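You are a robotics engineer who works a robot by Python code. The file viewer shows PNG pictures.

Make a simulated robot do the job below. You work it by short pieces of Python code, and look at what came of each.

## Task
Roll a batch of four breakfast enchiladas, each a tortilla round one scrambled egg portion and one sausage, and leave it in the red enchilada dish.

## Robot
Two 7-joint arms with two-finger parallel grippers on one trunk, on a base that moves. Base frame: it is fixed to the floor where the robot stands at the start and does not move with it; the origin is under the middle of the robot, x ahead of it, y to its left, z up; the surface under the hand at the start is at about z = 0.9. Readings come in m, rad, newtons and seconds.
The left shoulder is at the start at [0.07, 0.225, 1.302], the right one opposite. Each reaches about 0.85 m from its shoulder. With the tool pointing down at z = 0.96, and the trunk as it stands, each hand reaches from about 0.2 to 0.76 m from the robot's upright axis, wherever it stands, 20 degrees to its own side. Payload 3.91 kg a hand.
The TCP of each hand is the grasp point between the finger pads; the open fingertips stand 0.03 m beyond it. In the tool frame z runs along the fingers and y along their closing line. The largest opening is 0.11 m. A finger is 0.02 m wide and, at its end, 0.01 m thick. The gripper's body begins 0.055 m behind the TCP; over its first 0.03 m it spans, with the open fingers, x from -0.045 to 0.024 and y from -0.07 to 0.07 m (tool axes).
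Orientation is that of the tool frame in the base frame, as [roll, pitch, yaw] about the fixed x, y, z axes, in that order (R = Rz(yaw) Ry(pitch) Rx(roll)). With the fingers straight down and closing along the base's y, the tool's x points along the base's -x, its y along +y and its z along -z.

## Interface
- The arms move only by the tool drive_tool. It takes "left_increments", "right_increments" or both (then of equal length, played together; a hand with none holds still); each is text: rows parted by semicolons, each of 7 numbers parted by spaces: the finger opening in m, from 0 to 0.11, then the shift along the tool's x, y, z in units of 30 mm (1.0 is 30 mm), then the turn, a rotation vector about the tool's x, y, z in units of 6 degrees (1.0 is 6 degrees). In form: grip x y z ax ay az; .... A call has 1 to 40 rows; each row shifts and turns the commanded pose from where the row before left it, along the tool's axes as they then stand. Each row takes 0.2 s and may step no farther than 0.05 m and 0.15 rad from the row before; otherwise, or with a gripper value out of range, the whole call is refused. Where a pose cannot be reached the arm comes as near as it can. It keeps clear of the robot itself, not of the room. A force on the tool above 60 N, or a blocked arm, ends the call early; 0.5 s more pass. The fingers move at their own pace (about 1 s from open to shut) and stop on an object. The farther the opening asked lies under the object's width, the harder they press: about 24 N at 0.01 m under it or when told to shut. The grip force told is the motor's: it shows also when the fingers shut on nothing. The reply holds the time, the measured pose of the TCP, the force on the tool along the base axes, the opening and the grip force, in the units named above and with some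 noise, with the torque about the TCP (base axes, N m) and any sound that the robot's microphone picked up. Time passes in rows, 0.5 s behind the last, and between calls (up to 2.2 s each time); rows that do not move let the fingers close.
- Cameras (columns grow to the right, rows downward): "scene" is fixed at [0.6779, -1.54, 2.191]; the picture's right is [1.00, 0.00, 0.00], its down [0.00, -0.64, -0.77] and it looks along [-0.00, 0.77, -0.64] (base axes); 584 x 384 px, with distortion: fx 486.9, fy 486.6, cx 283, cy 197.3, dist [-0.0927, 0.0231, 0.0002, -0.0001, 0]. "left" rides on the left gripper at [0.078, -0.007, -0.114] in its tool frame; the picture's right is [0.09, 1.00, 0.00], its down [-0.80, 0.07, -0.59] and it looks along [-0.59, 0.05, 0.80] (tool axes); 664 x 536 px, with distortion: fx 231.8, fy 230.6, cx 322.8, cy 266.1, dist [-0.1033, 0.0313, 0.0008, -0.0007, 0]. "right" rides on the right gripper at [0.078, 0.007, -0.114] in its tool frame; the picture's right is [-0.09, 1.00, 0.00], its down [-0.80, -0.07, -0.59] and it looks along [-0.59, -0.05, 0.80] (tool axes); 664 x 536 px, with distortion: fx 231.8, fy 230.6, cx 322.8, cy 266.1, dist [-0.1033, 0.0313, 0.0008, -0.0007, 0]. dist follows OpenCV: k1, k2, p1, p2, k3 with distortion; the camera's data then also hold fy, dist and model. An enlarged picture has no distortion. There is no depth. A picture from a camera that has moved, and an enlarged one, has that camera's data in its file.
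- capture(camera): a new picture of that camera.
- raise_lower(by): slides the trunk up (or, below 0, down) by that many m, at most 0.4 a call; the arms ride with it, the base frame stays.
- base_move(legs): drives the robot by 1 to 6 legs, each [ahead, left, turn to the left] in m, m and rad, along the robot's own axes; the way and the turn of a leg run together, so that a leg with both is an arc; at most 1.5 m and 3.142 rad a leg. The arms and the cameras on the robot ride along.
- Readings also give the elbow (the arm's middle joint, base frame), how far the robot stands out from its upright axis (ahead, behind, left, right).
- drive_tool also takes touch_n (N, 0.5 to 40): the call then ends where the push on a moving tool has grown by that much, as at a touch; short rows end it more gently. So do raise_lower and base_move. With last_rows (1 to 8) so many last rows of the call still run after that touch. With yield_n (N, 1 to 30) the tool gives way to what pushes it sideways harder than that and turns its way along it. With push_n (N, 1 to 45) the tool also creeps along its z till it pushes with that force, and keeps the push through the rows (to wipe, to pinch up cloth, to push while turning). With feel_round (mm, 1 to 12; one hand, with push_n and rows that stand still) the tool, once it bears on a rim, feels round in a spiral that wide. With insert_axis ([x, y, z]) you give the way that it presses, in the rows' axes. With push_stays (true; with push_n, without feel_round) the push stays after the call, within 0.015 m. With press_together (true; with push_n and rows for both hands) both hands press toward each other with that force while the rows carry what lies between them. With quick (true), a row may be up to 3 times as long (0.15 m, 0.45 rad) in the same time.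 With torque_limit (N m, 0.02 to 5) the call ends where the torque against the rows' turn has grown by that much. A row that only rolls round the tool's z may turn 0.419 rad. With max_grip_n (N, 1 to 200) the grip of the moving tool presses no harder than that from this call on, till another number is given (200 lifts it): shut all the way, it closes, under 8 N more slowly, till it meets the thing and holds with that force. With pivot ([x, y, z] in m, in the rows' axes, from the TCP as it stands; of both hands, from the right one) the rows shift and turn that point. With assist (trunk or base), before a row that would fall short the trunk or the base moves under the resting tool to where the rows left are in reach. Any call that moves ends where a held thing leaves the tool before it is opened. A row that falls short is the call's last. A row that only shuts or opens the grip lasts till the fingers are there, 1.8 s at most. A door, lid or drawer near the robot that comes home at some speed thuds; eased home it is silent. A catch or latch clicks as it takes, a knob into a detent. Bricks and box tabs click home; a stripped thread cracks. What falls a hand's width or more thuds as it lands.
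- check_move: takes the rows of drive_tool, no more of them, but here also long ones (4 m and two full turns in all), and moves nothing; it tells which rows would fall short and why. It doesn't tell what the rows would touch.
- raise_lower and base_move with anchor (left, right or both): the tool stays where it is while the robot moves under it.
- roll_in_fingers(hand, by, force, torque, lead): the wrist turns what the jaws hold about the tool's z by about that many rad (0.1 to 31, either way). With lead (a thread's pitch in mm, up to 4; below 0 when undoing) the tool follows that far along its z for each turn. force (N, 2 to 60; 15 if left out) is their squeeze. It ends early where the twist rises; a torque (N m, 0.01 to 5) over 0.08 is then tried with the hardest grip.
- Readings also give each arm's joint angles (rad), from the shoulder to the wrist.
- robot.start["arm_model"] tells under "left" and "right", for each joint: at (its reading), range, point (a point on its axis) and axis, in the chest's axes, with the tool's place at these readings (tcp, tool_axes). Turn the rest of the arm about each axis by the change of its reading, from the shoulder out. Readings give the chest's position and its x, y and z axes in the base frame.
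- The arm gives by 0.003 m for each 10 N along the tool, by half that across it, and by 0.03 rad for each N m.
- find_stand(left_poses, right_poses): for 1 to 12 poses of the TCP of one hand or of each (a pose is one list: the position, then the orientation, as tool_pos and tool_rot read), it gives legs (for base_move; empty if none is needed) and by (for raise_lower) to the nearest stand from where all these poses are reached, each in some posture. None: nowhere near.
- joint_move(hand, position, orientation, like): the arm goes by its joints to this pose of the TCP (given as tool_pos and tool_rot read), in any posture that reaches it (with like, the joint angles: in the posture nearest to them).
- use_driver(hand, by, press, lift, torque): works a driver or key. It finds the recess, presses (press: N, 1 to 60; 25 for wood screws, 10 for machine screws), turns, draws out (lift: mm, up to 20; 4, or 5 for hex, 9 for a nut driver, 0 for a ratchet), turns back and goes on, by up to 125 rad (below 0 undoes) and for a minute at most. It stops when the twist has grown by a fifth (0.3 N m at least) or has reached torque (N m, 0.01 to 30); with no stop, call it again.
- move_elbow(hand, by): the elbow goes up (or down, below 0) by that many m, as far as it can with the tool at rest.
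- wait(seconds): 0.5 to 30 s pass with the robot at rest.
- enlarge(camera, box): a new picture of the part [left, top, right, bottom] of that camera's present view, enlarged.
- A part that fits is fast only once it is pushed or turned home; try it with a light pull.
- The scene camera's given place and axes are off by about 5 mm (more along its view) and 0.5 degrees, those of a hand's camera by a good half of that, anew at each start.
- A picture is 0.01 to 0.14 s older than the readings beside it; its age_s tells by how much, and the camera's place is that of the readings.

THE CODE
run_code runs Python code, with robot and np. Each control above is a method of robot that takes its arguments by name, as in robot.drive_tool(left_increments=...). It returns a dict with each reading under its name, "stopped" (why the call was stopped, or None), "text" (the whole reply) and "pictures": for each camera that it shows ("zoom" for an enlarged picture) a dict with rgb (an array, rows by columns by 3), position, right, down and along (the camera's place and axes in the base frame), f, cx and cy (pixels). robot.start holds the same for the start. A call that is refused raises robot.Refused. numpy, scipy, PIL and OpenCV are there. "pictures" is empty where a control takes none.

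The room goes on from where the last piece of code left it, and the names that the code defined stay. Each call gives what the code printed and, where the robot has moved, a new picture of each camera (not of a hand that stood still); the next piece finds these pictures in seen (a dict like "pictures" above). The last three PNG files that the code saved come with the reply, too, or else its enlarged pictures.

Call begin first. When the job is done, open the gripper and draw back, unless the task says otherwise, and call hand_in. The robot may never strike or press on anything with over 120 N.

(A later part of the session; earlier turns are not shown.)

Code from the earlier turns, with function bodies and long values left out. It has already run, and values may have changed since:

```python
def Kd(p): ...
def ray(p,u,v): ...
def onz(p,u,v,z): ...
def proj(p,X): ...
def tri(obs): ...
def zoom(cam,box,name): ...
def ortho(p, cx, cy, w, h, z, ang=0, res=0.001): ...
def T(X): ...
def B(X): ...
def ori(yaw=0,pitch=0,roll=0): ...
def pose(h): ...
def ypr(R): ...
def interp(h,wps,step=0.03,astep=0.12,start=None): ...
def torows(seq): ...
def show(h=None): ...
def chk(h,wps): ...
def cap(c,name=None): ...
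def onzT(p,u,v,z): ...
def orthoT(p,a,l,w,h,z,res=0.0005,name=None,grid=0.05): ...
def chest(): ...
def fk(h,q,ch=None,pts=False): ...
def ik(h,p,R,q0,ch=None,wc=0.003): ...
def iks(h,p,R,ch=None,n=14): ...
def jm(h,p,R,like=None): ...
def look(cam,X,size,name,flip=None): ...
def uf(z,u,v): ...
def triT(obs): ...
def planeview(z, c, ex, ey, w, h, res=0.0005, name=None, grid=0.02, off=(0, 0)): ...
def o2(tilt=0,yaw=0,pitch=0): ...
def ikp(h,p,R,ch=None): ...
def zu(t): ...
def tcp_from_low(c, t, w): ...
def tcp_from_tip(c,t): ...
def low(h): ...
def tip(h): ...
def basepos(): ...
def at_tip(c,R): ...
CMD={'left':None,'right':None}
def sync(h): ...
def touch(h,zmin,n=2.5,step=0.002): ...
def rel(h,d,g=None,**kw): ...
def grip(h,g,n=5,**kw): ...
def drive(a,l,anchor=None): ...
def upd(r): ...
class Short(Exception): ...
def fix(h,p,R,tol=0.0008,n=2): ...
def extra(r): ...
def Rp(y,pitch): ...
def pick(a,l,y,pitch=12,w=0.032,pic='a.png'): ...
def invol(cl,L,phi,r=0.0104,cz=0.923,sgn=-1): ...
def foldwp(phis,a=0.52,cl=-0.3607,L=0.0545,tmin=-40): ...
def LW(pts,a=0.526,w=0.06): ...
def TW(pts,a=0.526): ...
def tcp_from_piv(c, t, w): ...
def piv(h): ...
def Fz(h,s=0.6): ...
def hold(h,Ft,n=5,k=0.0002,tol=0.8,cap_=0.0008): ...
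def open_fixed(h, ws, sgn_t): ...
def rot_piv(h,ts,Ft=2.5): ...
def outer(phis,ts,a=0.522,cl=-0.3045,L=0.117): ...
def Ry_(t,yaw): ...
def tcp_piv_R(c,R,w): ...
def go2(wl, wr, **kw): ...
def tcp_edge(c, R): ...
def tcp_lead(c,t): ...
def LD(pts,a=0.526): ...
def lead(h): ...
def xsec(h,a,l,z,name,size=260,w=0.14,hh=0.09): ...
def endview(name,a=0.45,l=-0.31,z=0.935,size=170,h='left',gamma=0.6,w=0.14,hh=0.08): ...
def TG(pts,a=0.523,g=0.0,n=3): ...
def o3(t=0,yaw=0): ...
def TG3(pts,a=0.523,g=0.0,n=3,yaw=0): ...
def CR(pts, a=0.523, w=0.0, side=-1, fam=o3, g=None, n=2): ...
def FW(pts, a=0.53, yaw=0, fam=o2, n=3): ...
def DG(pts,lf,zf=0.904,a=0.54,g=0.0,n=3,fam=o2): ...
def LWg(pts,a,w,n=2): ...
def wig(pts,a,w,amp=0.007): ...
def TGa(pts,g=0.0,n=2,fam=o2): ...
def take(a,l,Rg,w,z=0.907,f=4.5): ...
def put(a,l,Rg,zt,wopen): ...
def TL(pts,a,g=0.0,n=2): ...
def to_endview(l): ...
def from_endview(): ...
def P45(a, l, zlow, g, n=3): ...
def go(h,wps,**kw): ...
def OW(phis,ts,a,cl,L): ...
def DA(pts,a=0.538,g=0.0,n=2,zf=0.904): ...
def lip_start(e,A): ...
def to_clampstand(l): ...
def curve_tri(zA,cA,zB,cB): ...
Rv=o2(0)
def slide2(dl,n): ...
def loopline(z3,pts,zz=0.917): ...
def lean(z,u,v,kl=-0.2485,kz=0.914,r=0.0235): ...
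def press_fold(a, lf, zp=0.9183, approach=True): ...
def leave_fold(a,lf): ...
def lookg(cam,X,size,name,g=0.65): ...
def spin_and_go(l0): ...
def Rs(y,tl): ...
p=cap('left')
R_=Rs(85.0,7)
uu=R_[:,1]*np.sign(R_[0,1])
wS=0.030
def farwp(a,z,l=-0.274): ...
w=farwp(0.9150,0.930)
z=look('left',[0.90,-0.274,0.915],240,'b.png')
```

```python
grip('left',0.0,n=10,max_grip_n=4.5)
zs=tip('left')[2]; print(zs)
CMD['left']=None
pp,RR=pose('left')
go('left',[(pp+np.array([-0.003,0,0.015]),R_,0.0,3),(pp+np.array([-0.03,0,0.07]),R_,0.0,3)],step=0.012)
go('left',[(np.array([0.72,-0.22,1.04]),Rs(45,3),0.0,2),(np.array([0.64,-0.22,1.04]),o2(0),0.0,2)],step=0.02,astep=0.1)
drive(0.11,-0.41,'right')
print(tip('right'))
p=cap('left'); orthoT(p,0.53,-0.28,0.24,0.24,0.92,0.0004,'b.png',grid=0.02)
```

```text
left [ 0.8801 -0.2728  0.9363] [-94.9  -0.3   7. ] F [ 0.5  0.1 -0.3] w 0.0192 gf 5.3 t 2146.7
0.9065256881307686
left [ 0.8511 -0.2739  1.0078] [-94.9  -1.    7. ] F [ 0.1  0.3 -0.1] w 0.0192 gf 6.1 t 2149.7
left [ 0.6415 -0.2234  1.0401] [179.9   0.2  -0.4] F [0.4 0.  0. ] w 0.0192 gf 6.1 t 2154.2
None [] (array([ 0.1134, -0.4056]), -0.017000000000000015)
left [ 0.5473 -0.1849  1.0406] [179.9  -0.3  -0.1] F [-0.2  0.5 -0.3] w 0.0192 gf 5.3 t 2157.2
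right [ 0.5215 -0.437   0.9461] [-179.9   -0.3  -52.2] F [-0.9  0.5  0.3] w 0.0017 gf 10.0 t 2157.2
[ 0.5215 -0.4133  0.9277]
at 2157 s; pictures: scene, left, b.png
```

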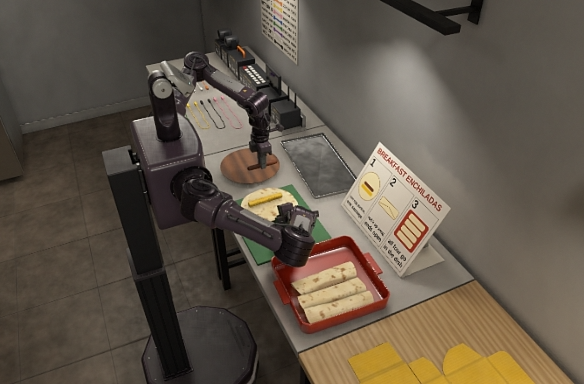

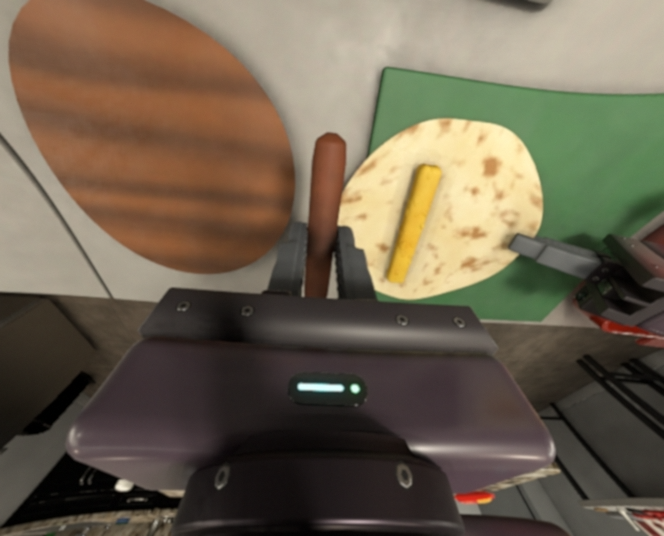

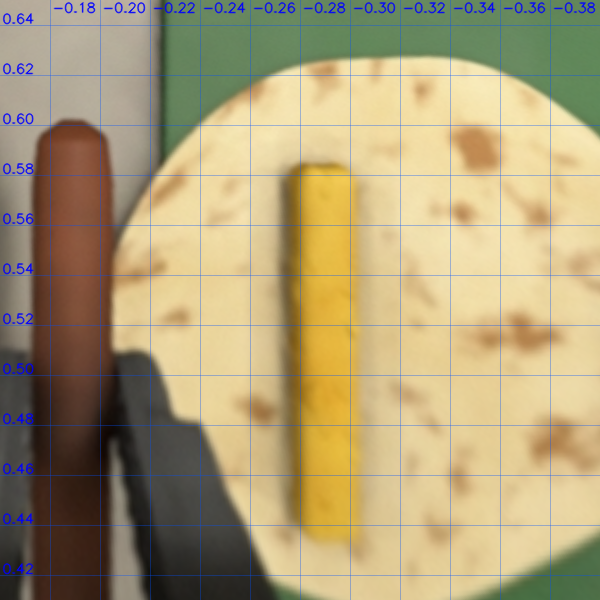

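```python
tz=tip('left'); X=onzT(p,330,133,tz[2]+0.006); print(tz,X,'centre offset',X[0]-0.064-tz[0])
off=float(np.clip(X[0]-0.064-tz[0],-0.01,0.01))
As=0.511-off
go('left',[(at_tip([As,-0.327,0.98],Rv),Rv,0.0,2),(at_tip([As,-0.327,0.942],Rv),Rv,0.0,2)],step=0.02)
fix('left',at_tip([As,-0.327,0.935],Rv),Rv,n=1)
z=look('left',[As,-0.32,0.925],240,'a.png')
put(As,-0.327,Rv,zs+0.0003,0.025)
go('left',[(np.array([0.49,-0.24,1.03]),o2(0),0.09,2)],step=0.02)
p=cap('left'); orthoT(p,0.515,-0.28,0.22,0.26,0.914,0.0004,'b.png',grid=0.02)
```

```text
[ 0.5474 -0.1849  1.0106] [ 0.6106 -0.1841  1.0166] centre offset -0.0008641848532168206
left [ 0.5116 -0.3268  0.9713] [180.    0.1  -0. ] F [-0.   0.2  0. ] w 0.0192 gf 5.5 t 2160.1
left [ 0.5099 -0.3269  0.9483] [180.    0.1   0.1] F [ 0.5 -0.2 -0.2] w 0.0192 gf 5.6 t 2163.7
left [ 0.5125 -0.3246  0.9484] [-179.9   -0.    -0.4] F [-0.3  0.6  0.4] w 0.0254 gf 0.1 t 2166.5
left [ 0.5109 -0.325   1.0073] [-179.9   -0.    -0.4] F [ 0.2 -0.1 -0.3] w 0.0254 gf 0.0 t 2167.9
left [ 0.4899 -0.239   1.0287] [179.9   0.1  -0.2] F [-0.5  0.7  0. ] w 0.0895 gf 0.1 t 2169.3
at 2169 s; pictures: scene, left, a.png, b.png
```

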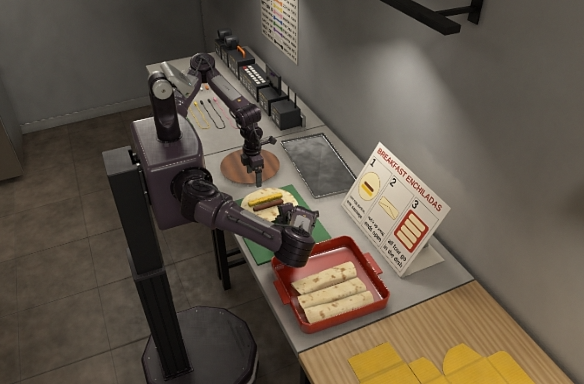

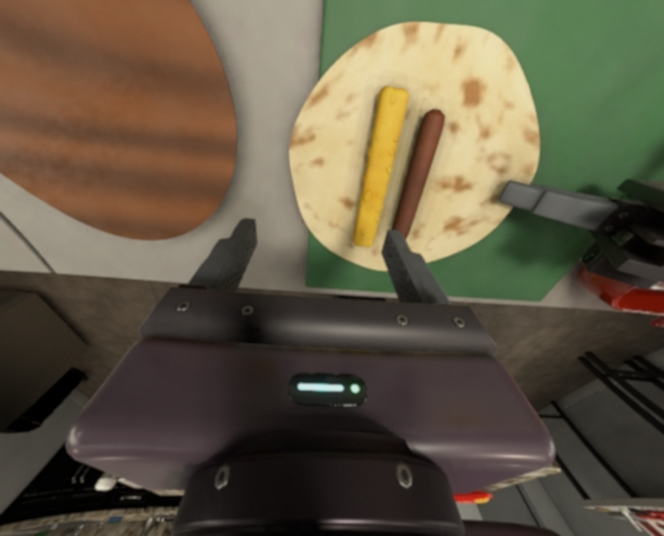

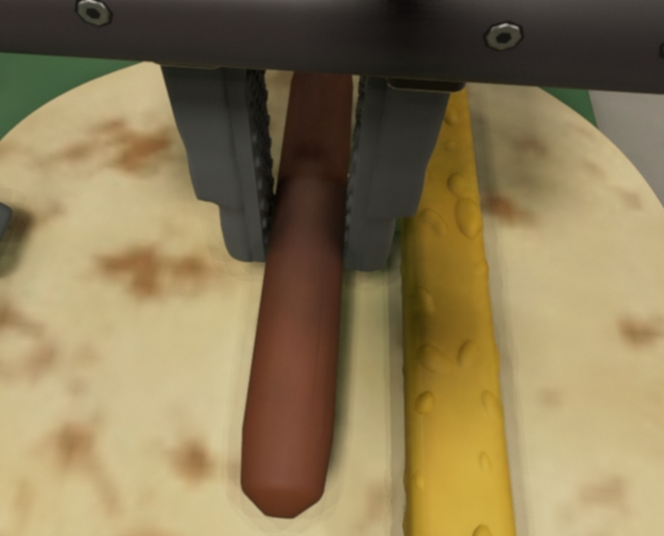

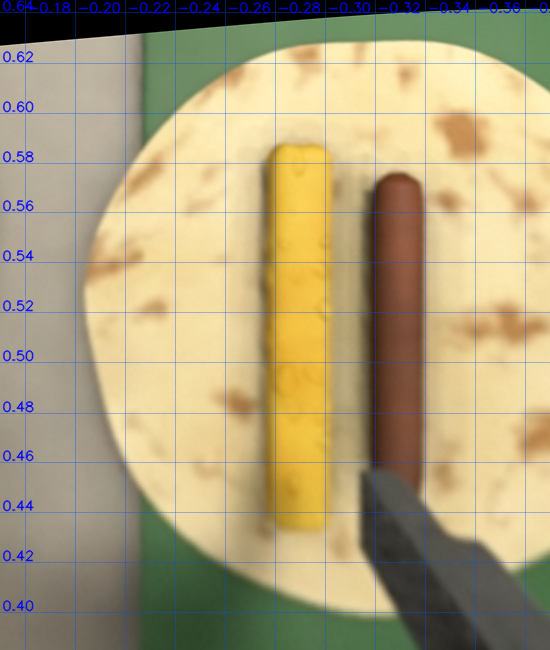

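```python
e=-0.2052; A=0.517
lip_start(e,A)
print(low('left'))
go('left',LWg([(e-0.015,0.929,-58),(e-0.020,0.9335,-58)],A,0.06),step=0.002,astep=0.05)
print(low('left'))
z=look('left',np.array([A,e-0.02,0.925]),110,'b.png')
```

```text
left [ 0.5173 -0.1951  0.9542] [179.9  -0.2  39.6] F [-0.8  0.2  0.7] w 0.0596 gf 0.0 t 2172.9
touch: stopped in row 8 ( []
left [ 0.5179 -0.1995  0.9484] [180.    0.1  40.2] F [-1.1  0.4  1.2] w 0.0597 gf 0.1 t 2178.1
0.9070193303277293
left [ 0.5169 -0.2093  0.9637] [-179.9    0.3   54.8] F [ 0.   0.  -0.3] w 0.0594 gf 0.1 t 2182.2
[ 0.5166 -0.2166  0.9221]
left [ 0.5181 -0.217   0.9736] [-179.8    0.1   57.8] F [ 0.3 -0.7  0.2] w 0.0594 gf 0.1 t 2184.4
[ 0.5181 -0.2265  0.9325]
at 2184 s; pictures: scene, left, a.png, b.png
```

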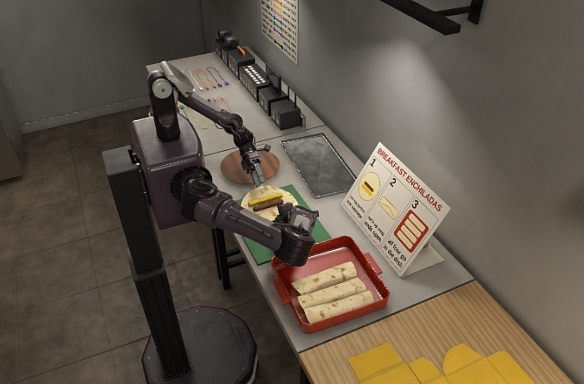

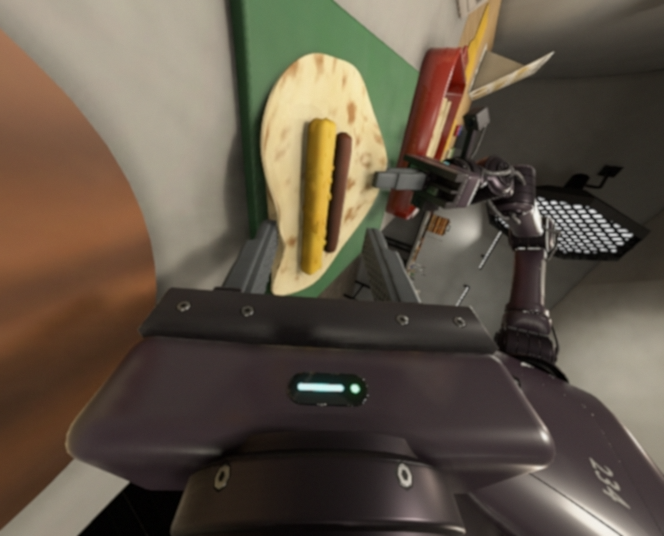

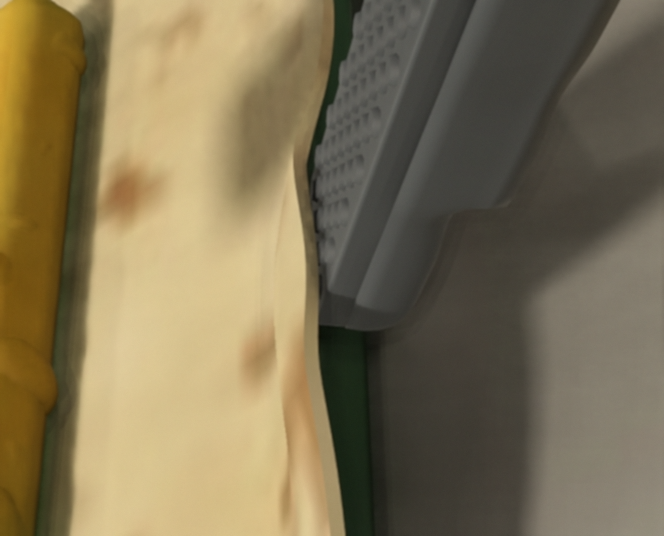

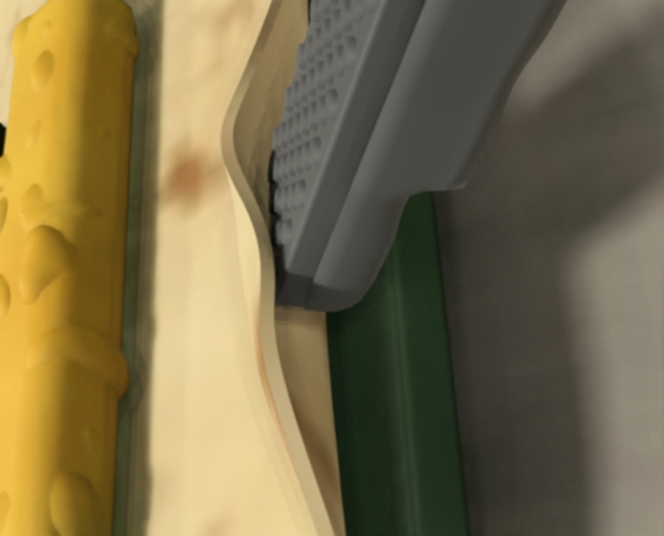

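```python
go('left',LWg([(e-0.026,0.9335,-56),(e-0.031,0.9310,-48)],A,0.06,n=3)+LWg([(e-0.034,0.9280,-38)],A,0.07,n=4)+LWg([(e-0.035,0.9250,-26)],A,0.078,n=4),step=0.002,astep=0.05)
print(low('left'))
z=look('left',np.array([A,e-0.03,0.92]),110,'a.png')
for (u,v,zz) in [(340,400,0.917),(360,400,0.917),(380,400,0.917)]:
    print(u,v,zz,onzT(*uf(z,u,v),zz).round(4))
```

```text
left [ 0.5168 -0.2636  0.9687] [-179.8   -0.1   25.9] F [-0.5  0.7  0.6] w 0.0776 gf 0.1 t 2190.6
[ 0.5168 -0.2417  0.9248]
340 400 0.917 [ 0.5338 -0.2347  0.917 ]
360 400 0.917 [ 0.534  -0.2325  0.917 ]
380 400 0.917 [ 0.5342 -0.2303  0.917 ]
at 2191 s; pictures: scene, left, a.png
```

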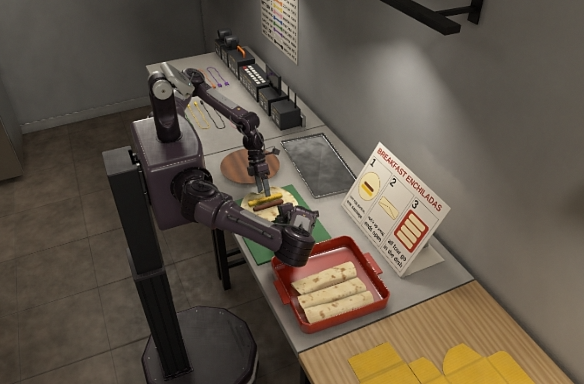

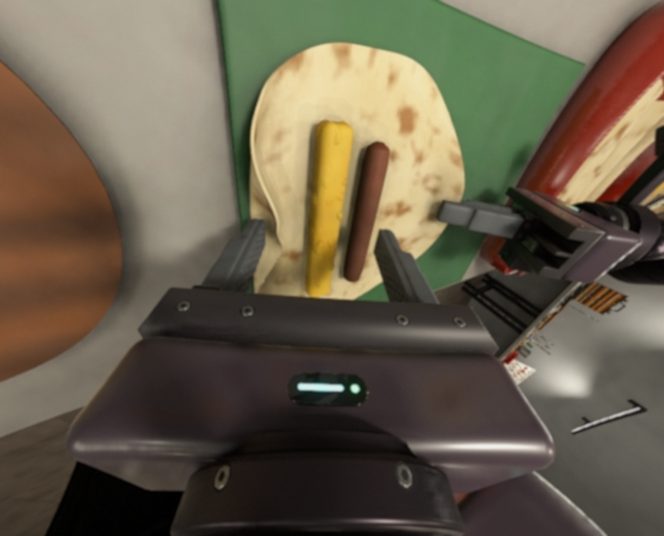

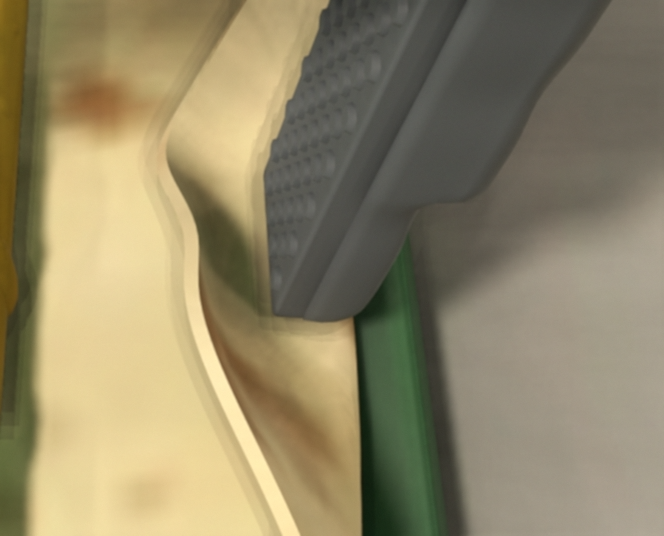

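```python
lfo=-0.2328
press_fold(0.517,lfo,approach=False)
z=look('left',np.array([A,e-0.03,0.92]),130,'a.png')
leave_fold(0.517,lfo)
z=look('left',np.array([A,e-0.03,0.925]),130,'b.png')
```

```text
pressed [ 0.5164 -0.2415  0.9175] [ 0.2 -0.6  0.2]
at 2197 s; pictures: scene, left, a.png, b.png
```

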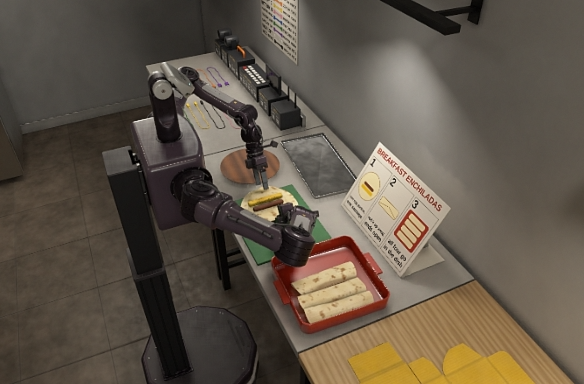

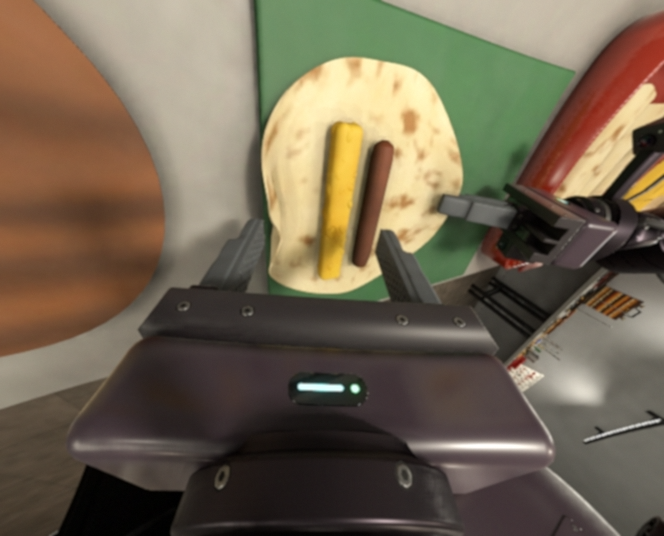

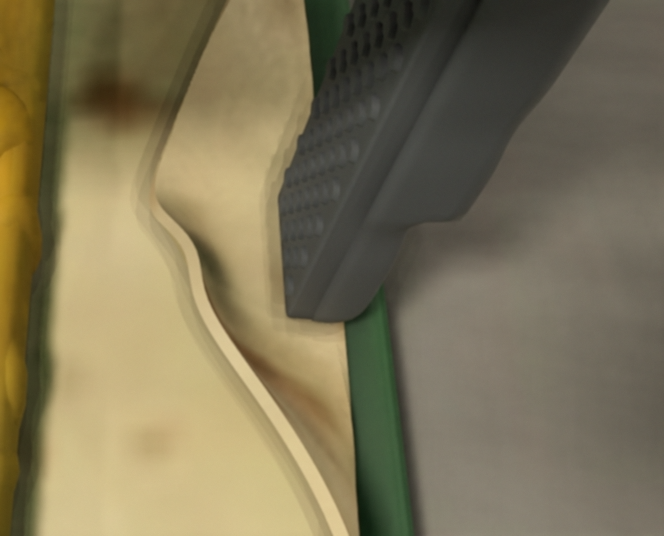

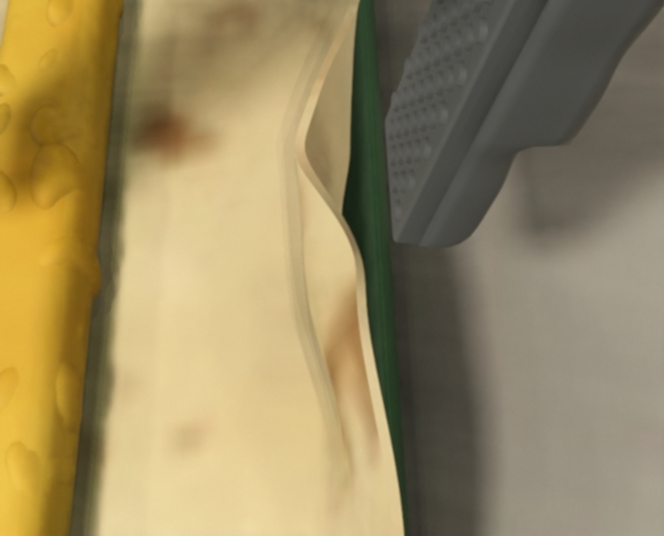

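```python
press_fold(0.544,lfo)
z=look('left',np.array([0.53,e-0.03,0.92]),130,'a.png')
leave_fold(0.544,lfo)
press_fold(0.492,lfo,zp=0.9188)
z=look('left',np.array([0.50,e-0.03,0.92]),130,'c.png')
leave_fold(0.492,lfo)
go('left',[(np.array([0.49,-0.245,1.01]),o2(0),0.09,2)],step=0.015)
p=cap('left'); orthoT(p,0.515,-0.28,0.16,0.22,0.930,0.0003,'b.png',grid=0.01)
```

```text
pressed [ 0.5437 -0.2425  0.9191] [ 0.7 -0.2 -0.8]
pressed [ 0.4916 -0.2425  0.9202] [ 0.1 -0.6  1.5]
left [ 0.4917 -0.2455  1.0113] [-179.9    0.2    0. ] F [-1.1 -0.3 -0.4] w 0.0894 gf 0.2 t 2219.3
at 2220 s; pictures: scene, left, a.png, c.png, b.png
```

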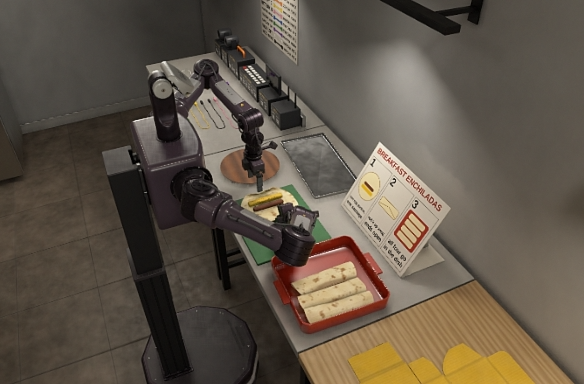

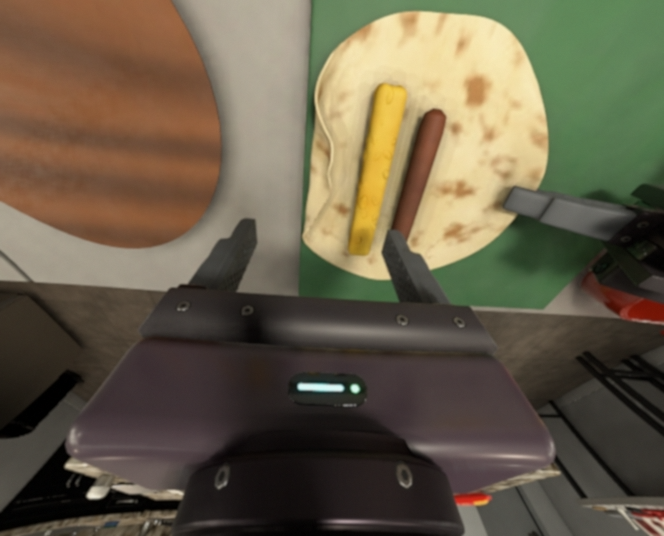

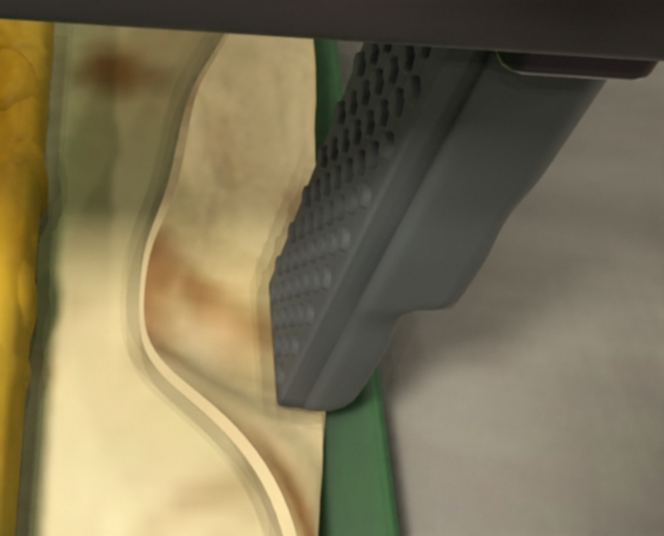

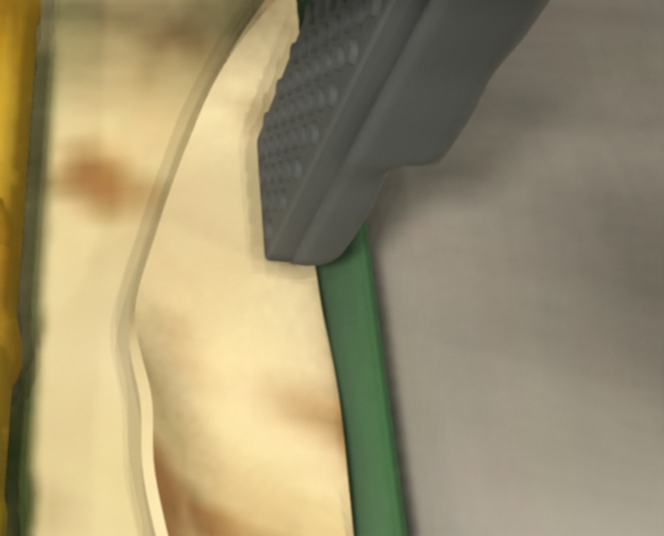

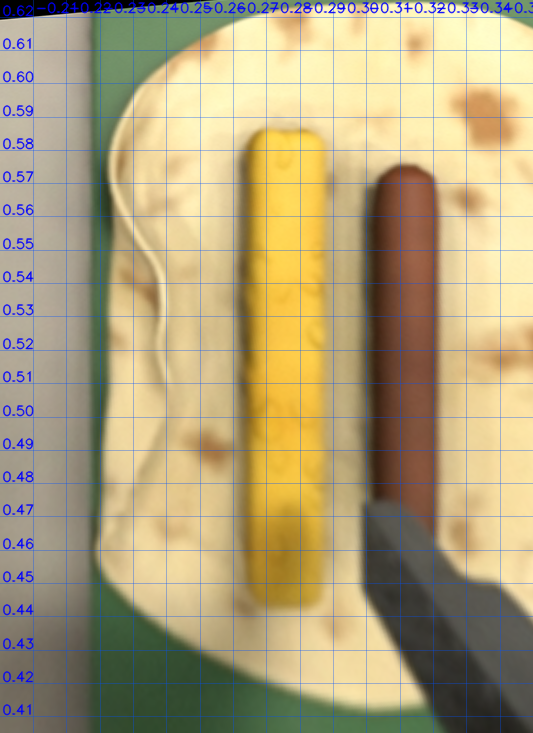

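```python
CMD['right']=None
t0=tip('right').copy(); print(t0)
go('right',TL([(t0[1]-0.013,0.928,52)],0.5195),step=0.003)
Af=0.513
go('left',TL([(-0.345,0.975,-10),(-0.3605,0.94,-8),(-0.3605,0.9195,-6)],Af,g=0.0,n=3),step=0.012,max_grip_n=200)
z=look('left',np.array([A,-0.32,0.925]),260,'c.png')
go('left',TL([(-0.345,0.9185,-3),(-0.320,0.9185,-3)],Af,g=0.0,n=3),step=0.002,touch_n=4)
print(tip('left'))
z=look('left',np.array([A,-0.275,0.925]),200,'a.png')
p=cap('left'); orthoT(p,0.535,-0.29,0.16,0.16,0.925,0.0003,'b.png',grid=0.01)
```

```text
[ 0.5219 -0.4146  0.9274]
right [ 0.5183 -0.4504  0.9464] [-179.9   -0.   -51.8] F [-0.5 -0.1 -0.1] w 0.0017 gf 9.4 t 2221.4
left [ 0.5137 -0.3558  0.951 ] [179.8  -0.    6. ] F [-0.1  0.3  0.3] w 0.0 gf 18.6 t 2225.8
left [ 0.5143 -0.3176  0.9502] [179.9   0.    3.1] F [-0.1  0.2 -0.6] w 0.0 gf 19.1 t 2230.3
[ 0.5143 -0.3192  0.9202]
at 2230 s; pictures: scene, right, left, c.png, a.png, b.png
```

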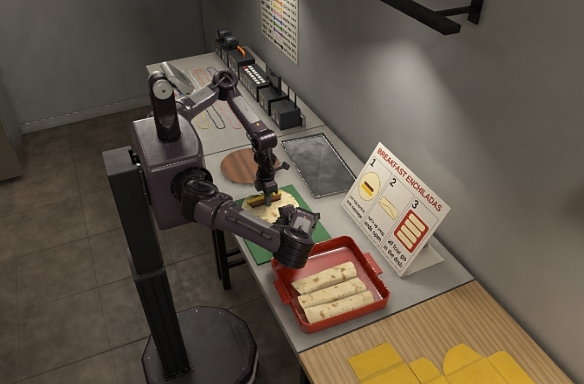

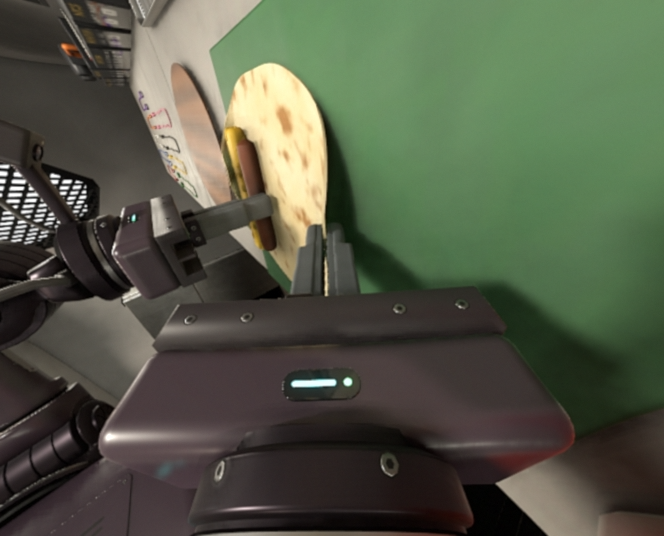

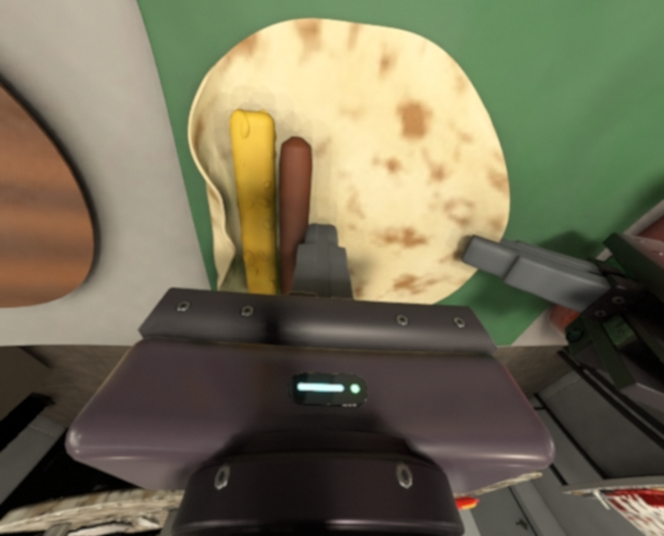

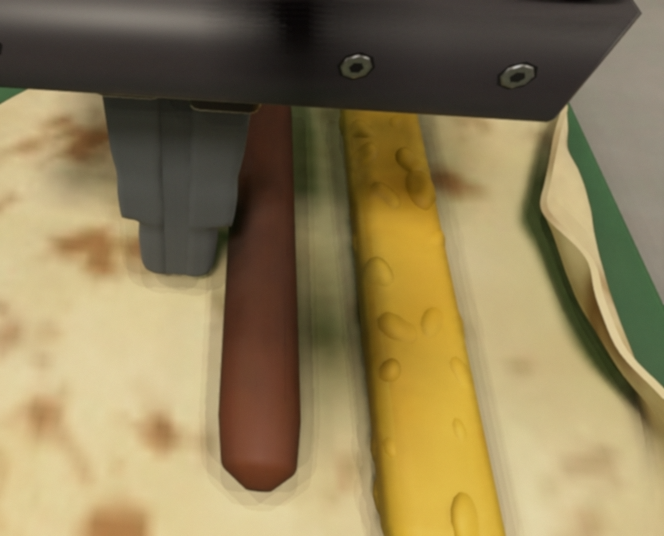

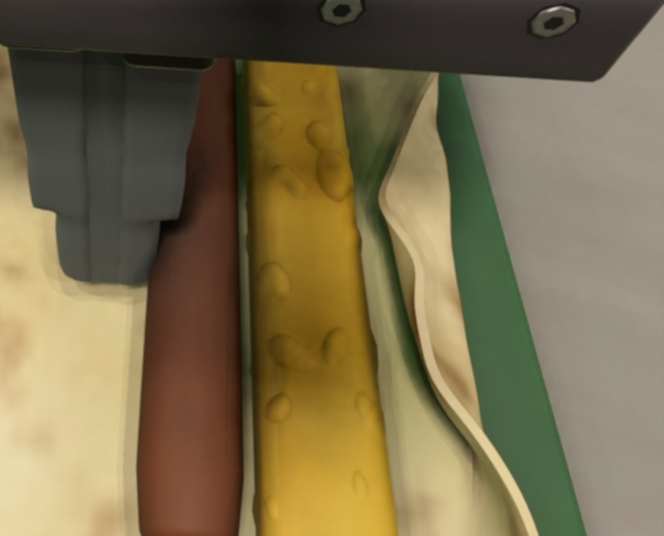

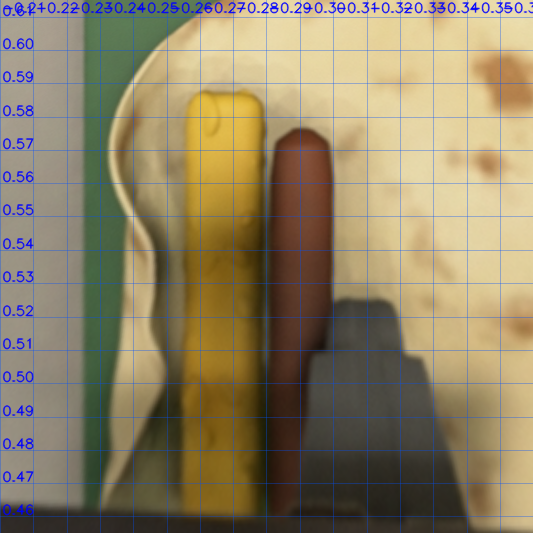

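```python
CMD['left']=None
go('left',TL([(-0.3105,0.919,-3)],Af,g=0.0,n=3),step=0.0015,touch_n=4)
print(tip('left'))
z=look('left',np.array([A,-0.275,0.925]),200,'a.png')
go('left',TL([(-0.315,0.921,-3),(-0.316,0.96,-3)],Af,g=0.0,n=3),step=0.01)
go('left',[(np.array([0.49,-0.255,1.01]),o2(0),0.09,2)],step=0.02)
p=cap('left'); orthoT(p,0.515,-0.29,0.16,0.22,0.928,0.0003,'b.png',grid=0.01)
t0=tip('right').copy(); print(t0)
```

```text
left [ 0.5117 -0.3079  0.9481] [179.9  -0.1   3.1] F [-0.  -1.1  2. ] w 0.0 gf 18.8 t 2232.5
[ 0.5118 -0.3095  0.9181]
left [ 0.5131 -0.3148  0.9907] [179.9   0.    3.1] F [-0.1  0.2  0.5] w 0.0 gf 18.6 t 2234.5
left [ 0.4885 -0.2568  1.0097] [180.    0.1  -0.1] F [-0.2  0.2  0.1] w 0.0904 gf 0.1 t 2236.5
[ 0.5185 -0.4266  0.9284]
at 2236 s; pictures: scene, left, a.png, b.png
```

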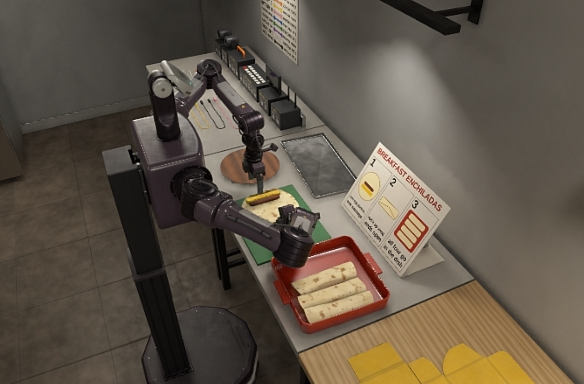

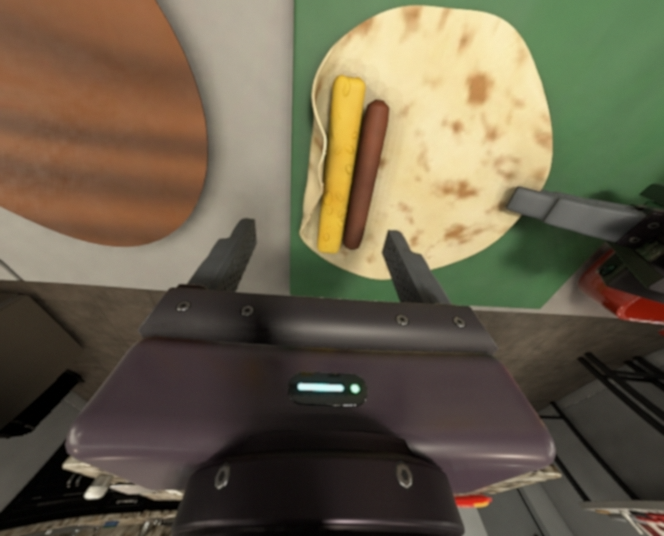

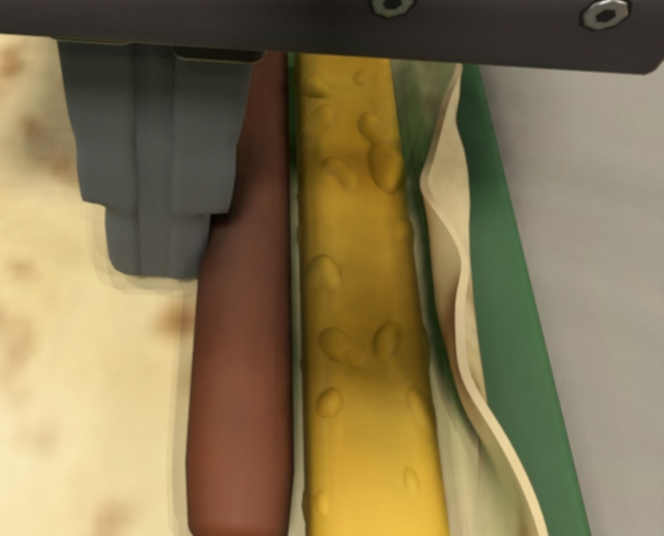

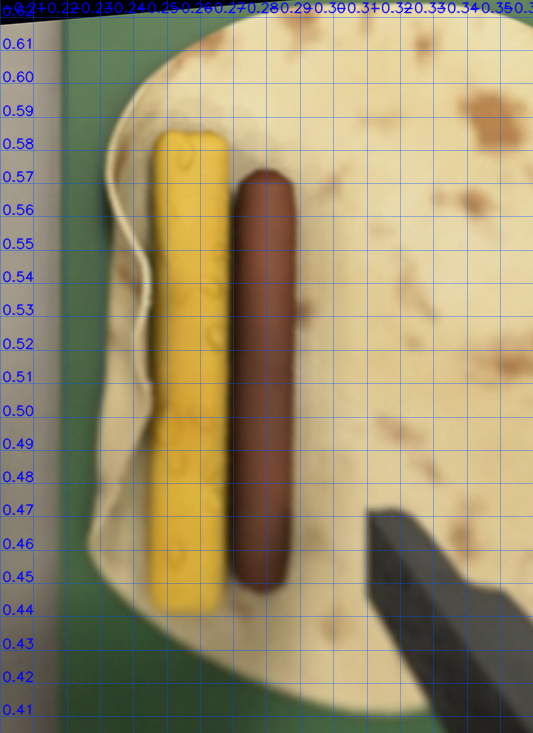

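```python
go('left',[(np.array([0.48,-0.17,1.05]),o2(-20),0.06,2)],step=0.03)
drive(0.09,-0.11,'right')
go('left',[(np.array([0.45,0.17,1.0]),o2(-33),0.11,2)],step=0.03)
t1=tip('right').copy(); print(t0,t1)
cl=-0.2895+min(0,t1[1]-t0[1]); L=0.1376; A=0.518
CMD['right']=None
go('right',OW([15,30,45,60,75,90,105,120,135,145,155],[52,50,44,30,15,0,-12,-22,-30,-32,-33],A,cl,L-0.002),step=0.015,astep=0.1)
print(cl,tip('right'))
z=lookg('left',[A,-0.25,0.93],130,'a.png')
p=cap('right'); orthoT(p,0.53,-0.26,0.16,0.22,0.926,0.0004,'b.png',grid=0.01)
```

```text
left [ 0.4798 -0.1701  1.0498] [-179.9   -0.1   20.1] F [ 0.3 -0.3  0.1] w 0.0604 gf 0.0 t 2237.8
None [] (array([ 0.0921, -0.1076]), -0.01100000000000001)
left [0.4561 0.1264 1.0498] [180.   -0.1  20. ] F [-0.  -0.8  0.1] w 0.0604 gf 0.0 t 2244.5
right [ 0.5185 -0.45    0.9473] [-179.9   -0.   -51.8] F [-0.4  1.1  0.3] w 0.0017 gf 9.7 t 2244.5
left [0.4492 0.1699 0.9998] [179.9  -0.3  33.2] F [-0.3  0.3  0.3] w 0.1103 gf 0.1 t 2246.6
[ 0.5185 -0.4266  0.9284] [ 0.5185 -0.426   0.9289]
right [ 0.5209 -0.179   1.0027] [179.9   0.1  32.9] F [-0.1 -0.4 -0.2] w 0.0017 gf 9.8 t 2254.2
-0.2895 [ 0.5208 -0.1952  0.9775]
at 2254 s; pictures: scene, right, left, a.png, b.png
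```

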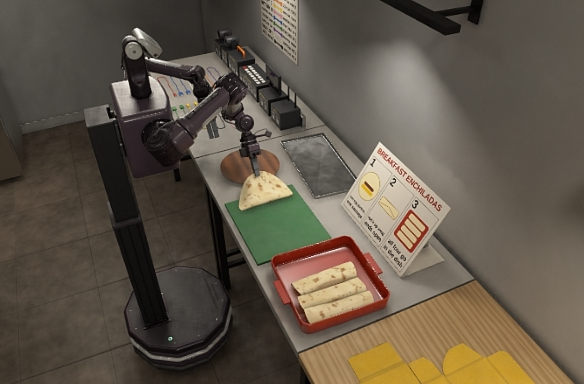

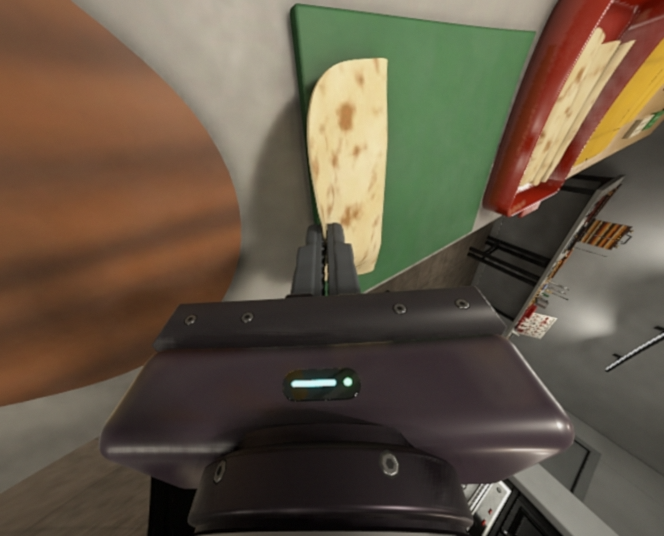

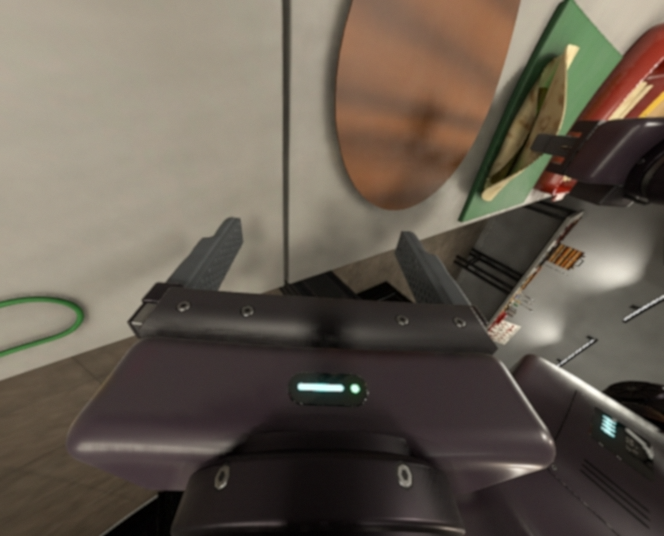

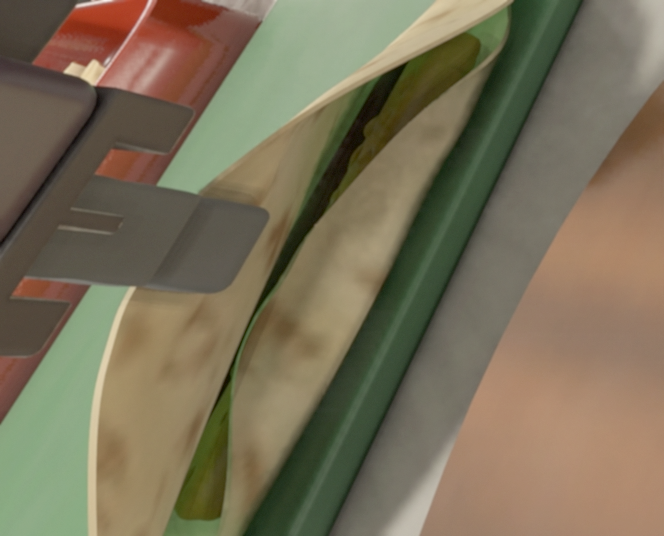

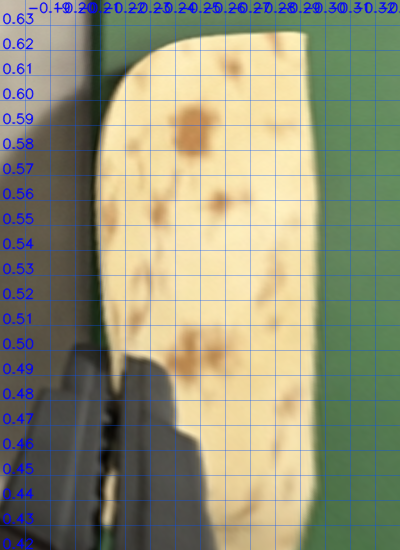

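```python
try:
    go('right',OW([163,170],[-33,-33],A,cl,L-0.001)+TL([(cl+0.1035,0.941,-33)],A),step=0.005,astep=0.05); tt=-33
except Short as ex:
    print(ex)
    go('right',OW([163,170],[-28,-28],A,cl,L-0.001)+TL([(cl+0.1035,0.941,-28)],A),step=0.005,astep=0.05); tt=-28
print(tip('right'))
grip('right',0.012,n=4,max_grip_n=200)
go('right',TL([(cl+0.105,0.942,tt)],A,g=0.03,n=4),step=0.003)
z=lookg('left',[A,-0.225,0.93],130,'a.png')
go('right',TL([(cl+0.112,0.955,tt+3),(cl+0.110,1.0,-18)],A,g=0.03,n=3),step=0.01)
z=lookg('left',[A,-0.225,0.93],130,'b.png')
p=cap('right'); orthoT(p,0.52,-0.25,0.18,0.26,0.926,0.0004,'c.png',grid=0.01)
```

```text
right [ 0.5184 -0.1708  0.9651] [179.9   0.1  32.9] F [0.4 0.1 0. ] w 0.0017 gf 9.7 t 2256.4
[ 0.5184 -0.1871  0.9399]
right [ 0.5182 -0.1702  0.9654] [179.9   0.2  32.9] F [0.3 0.1 1. ] w 0.012 gf 0.1 t 2257.8
right [ 0.5192 -0.1679  0.9659] [179.9   0.2  32.9] F [-1.   1.6  0.2] w 0.0297 gf 0.0 t 2259.5
right [ 0.5181 -0.1715  1.0299] [-179.7   -0.2   18.1] F [ 0.6 -0.6 -0.3] w 0.0297 gf 0.1 t 2261.6
at 2262 s; pictures: scene, right, a.png, b.png, c.png
```

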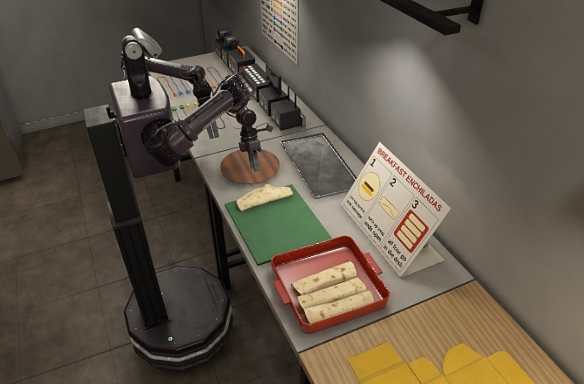

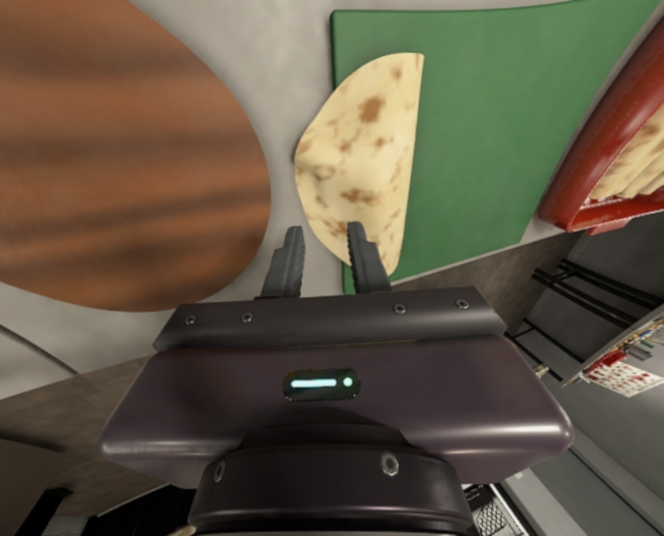

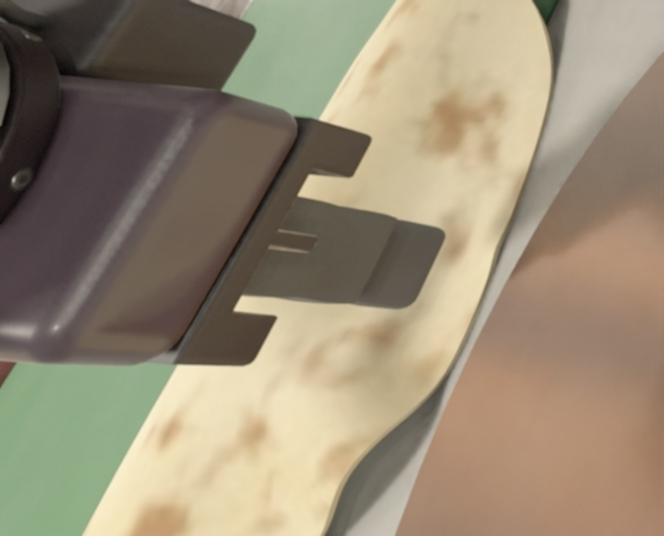

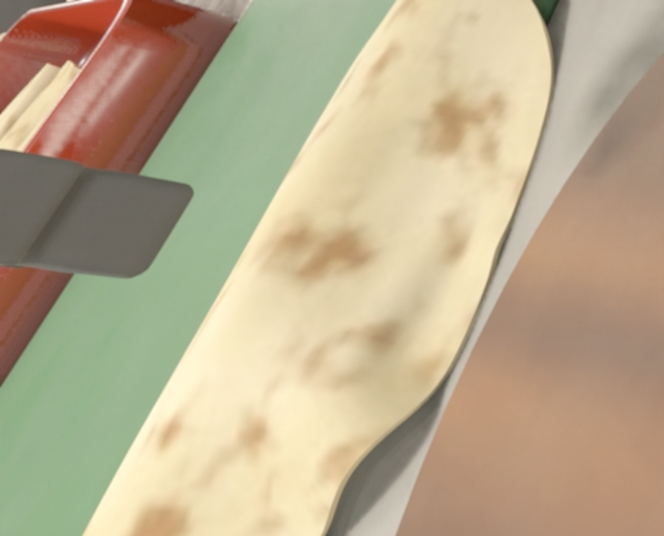

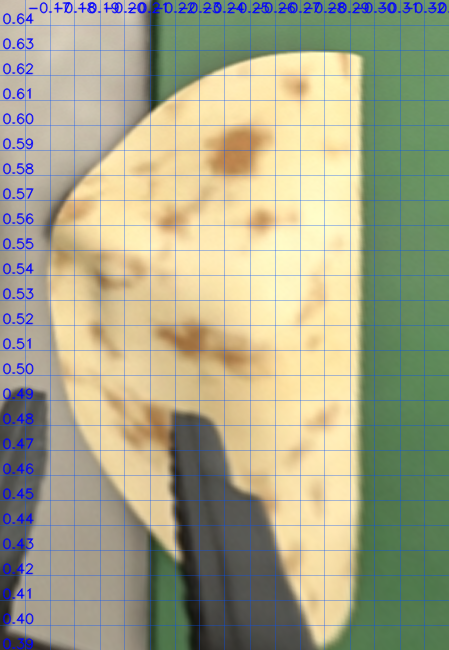

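```python
to_clampstand(-0.258)
zz=endview('a.png',a=0.48,l=-0.26,z=0.93,size=200)
z=lookg('left',[0.47,-0.26,0.925],200,'b.png',0.55)
p=cap('right'); orthoT(p,0.51,-0.26,0.18,0.26,0.926,0.0004,'c.png',grid=0.01)
```

```text
None [] (array([-0.0297, -0.3106]), -0.016000000000000014)
left [ 0.3998 -0.0771  1.069 ] [-179.9   -0.1   -0. ] F [ 0.1 -0.3  0.8] w 0.0602 gf 0.1 t 2267.4
right [ 0.4398 -0.4451  1.0594] [-179.9   -0.3    0.2] F [-0.6 -0.6  0.5] w 0.0796 gf 0.1 t 2267.4
right [ 0.5222 -0.3588  1.0503] [-0.2 -0.  -0.1] F [-0.1 -0.3  0.4] w 0.0796 gf 0.0 t 2274.0
left [ 0.3509 -0.2577  0.9436] [-6.2 58.   0.3] F [0.4 0.5 0.1] w 0.1098 gf 0.0 t 2284.1
[1.511, 0.375, -2.456, 2.227, -0.026, -1.566, 2.353]
at 2284 s; pictures: scene, right, left, a.png, b.png, c.png
```

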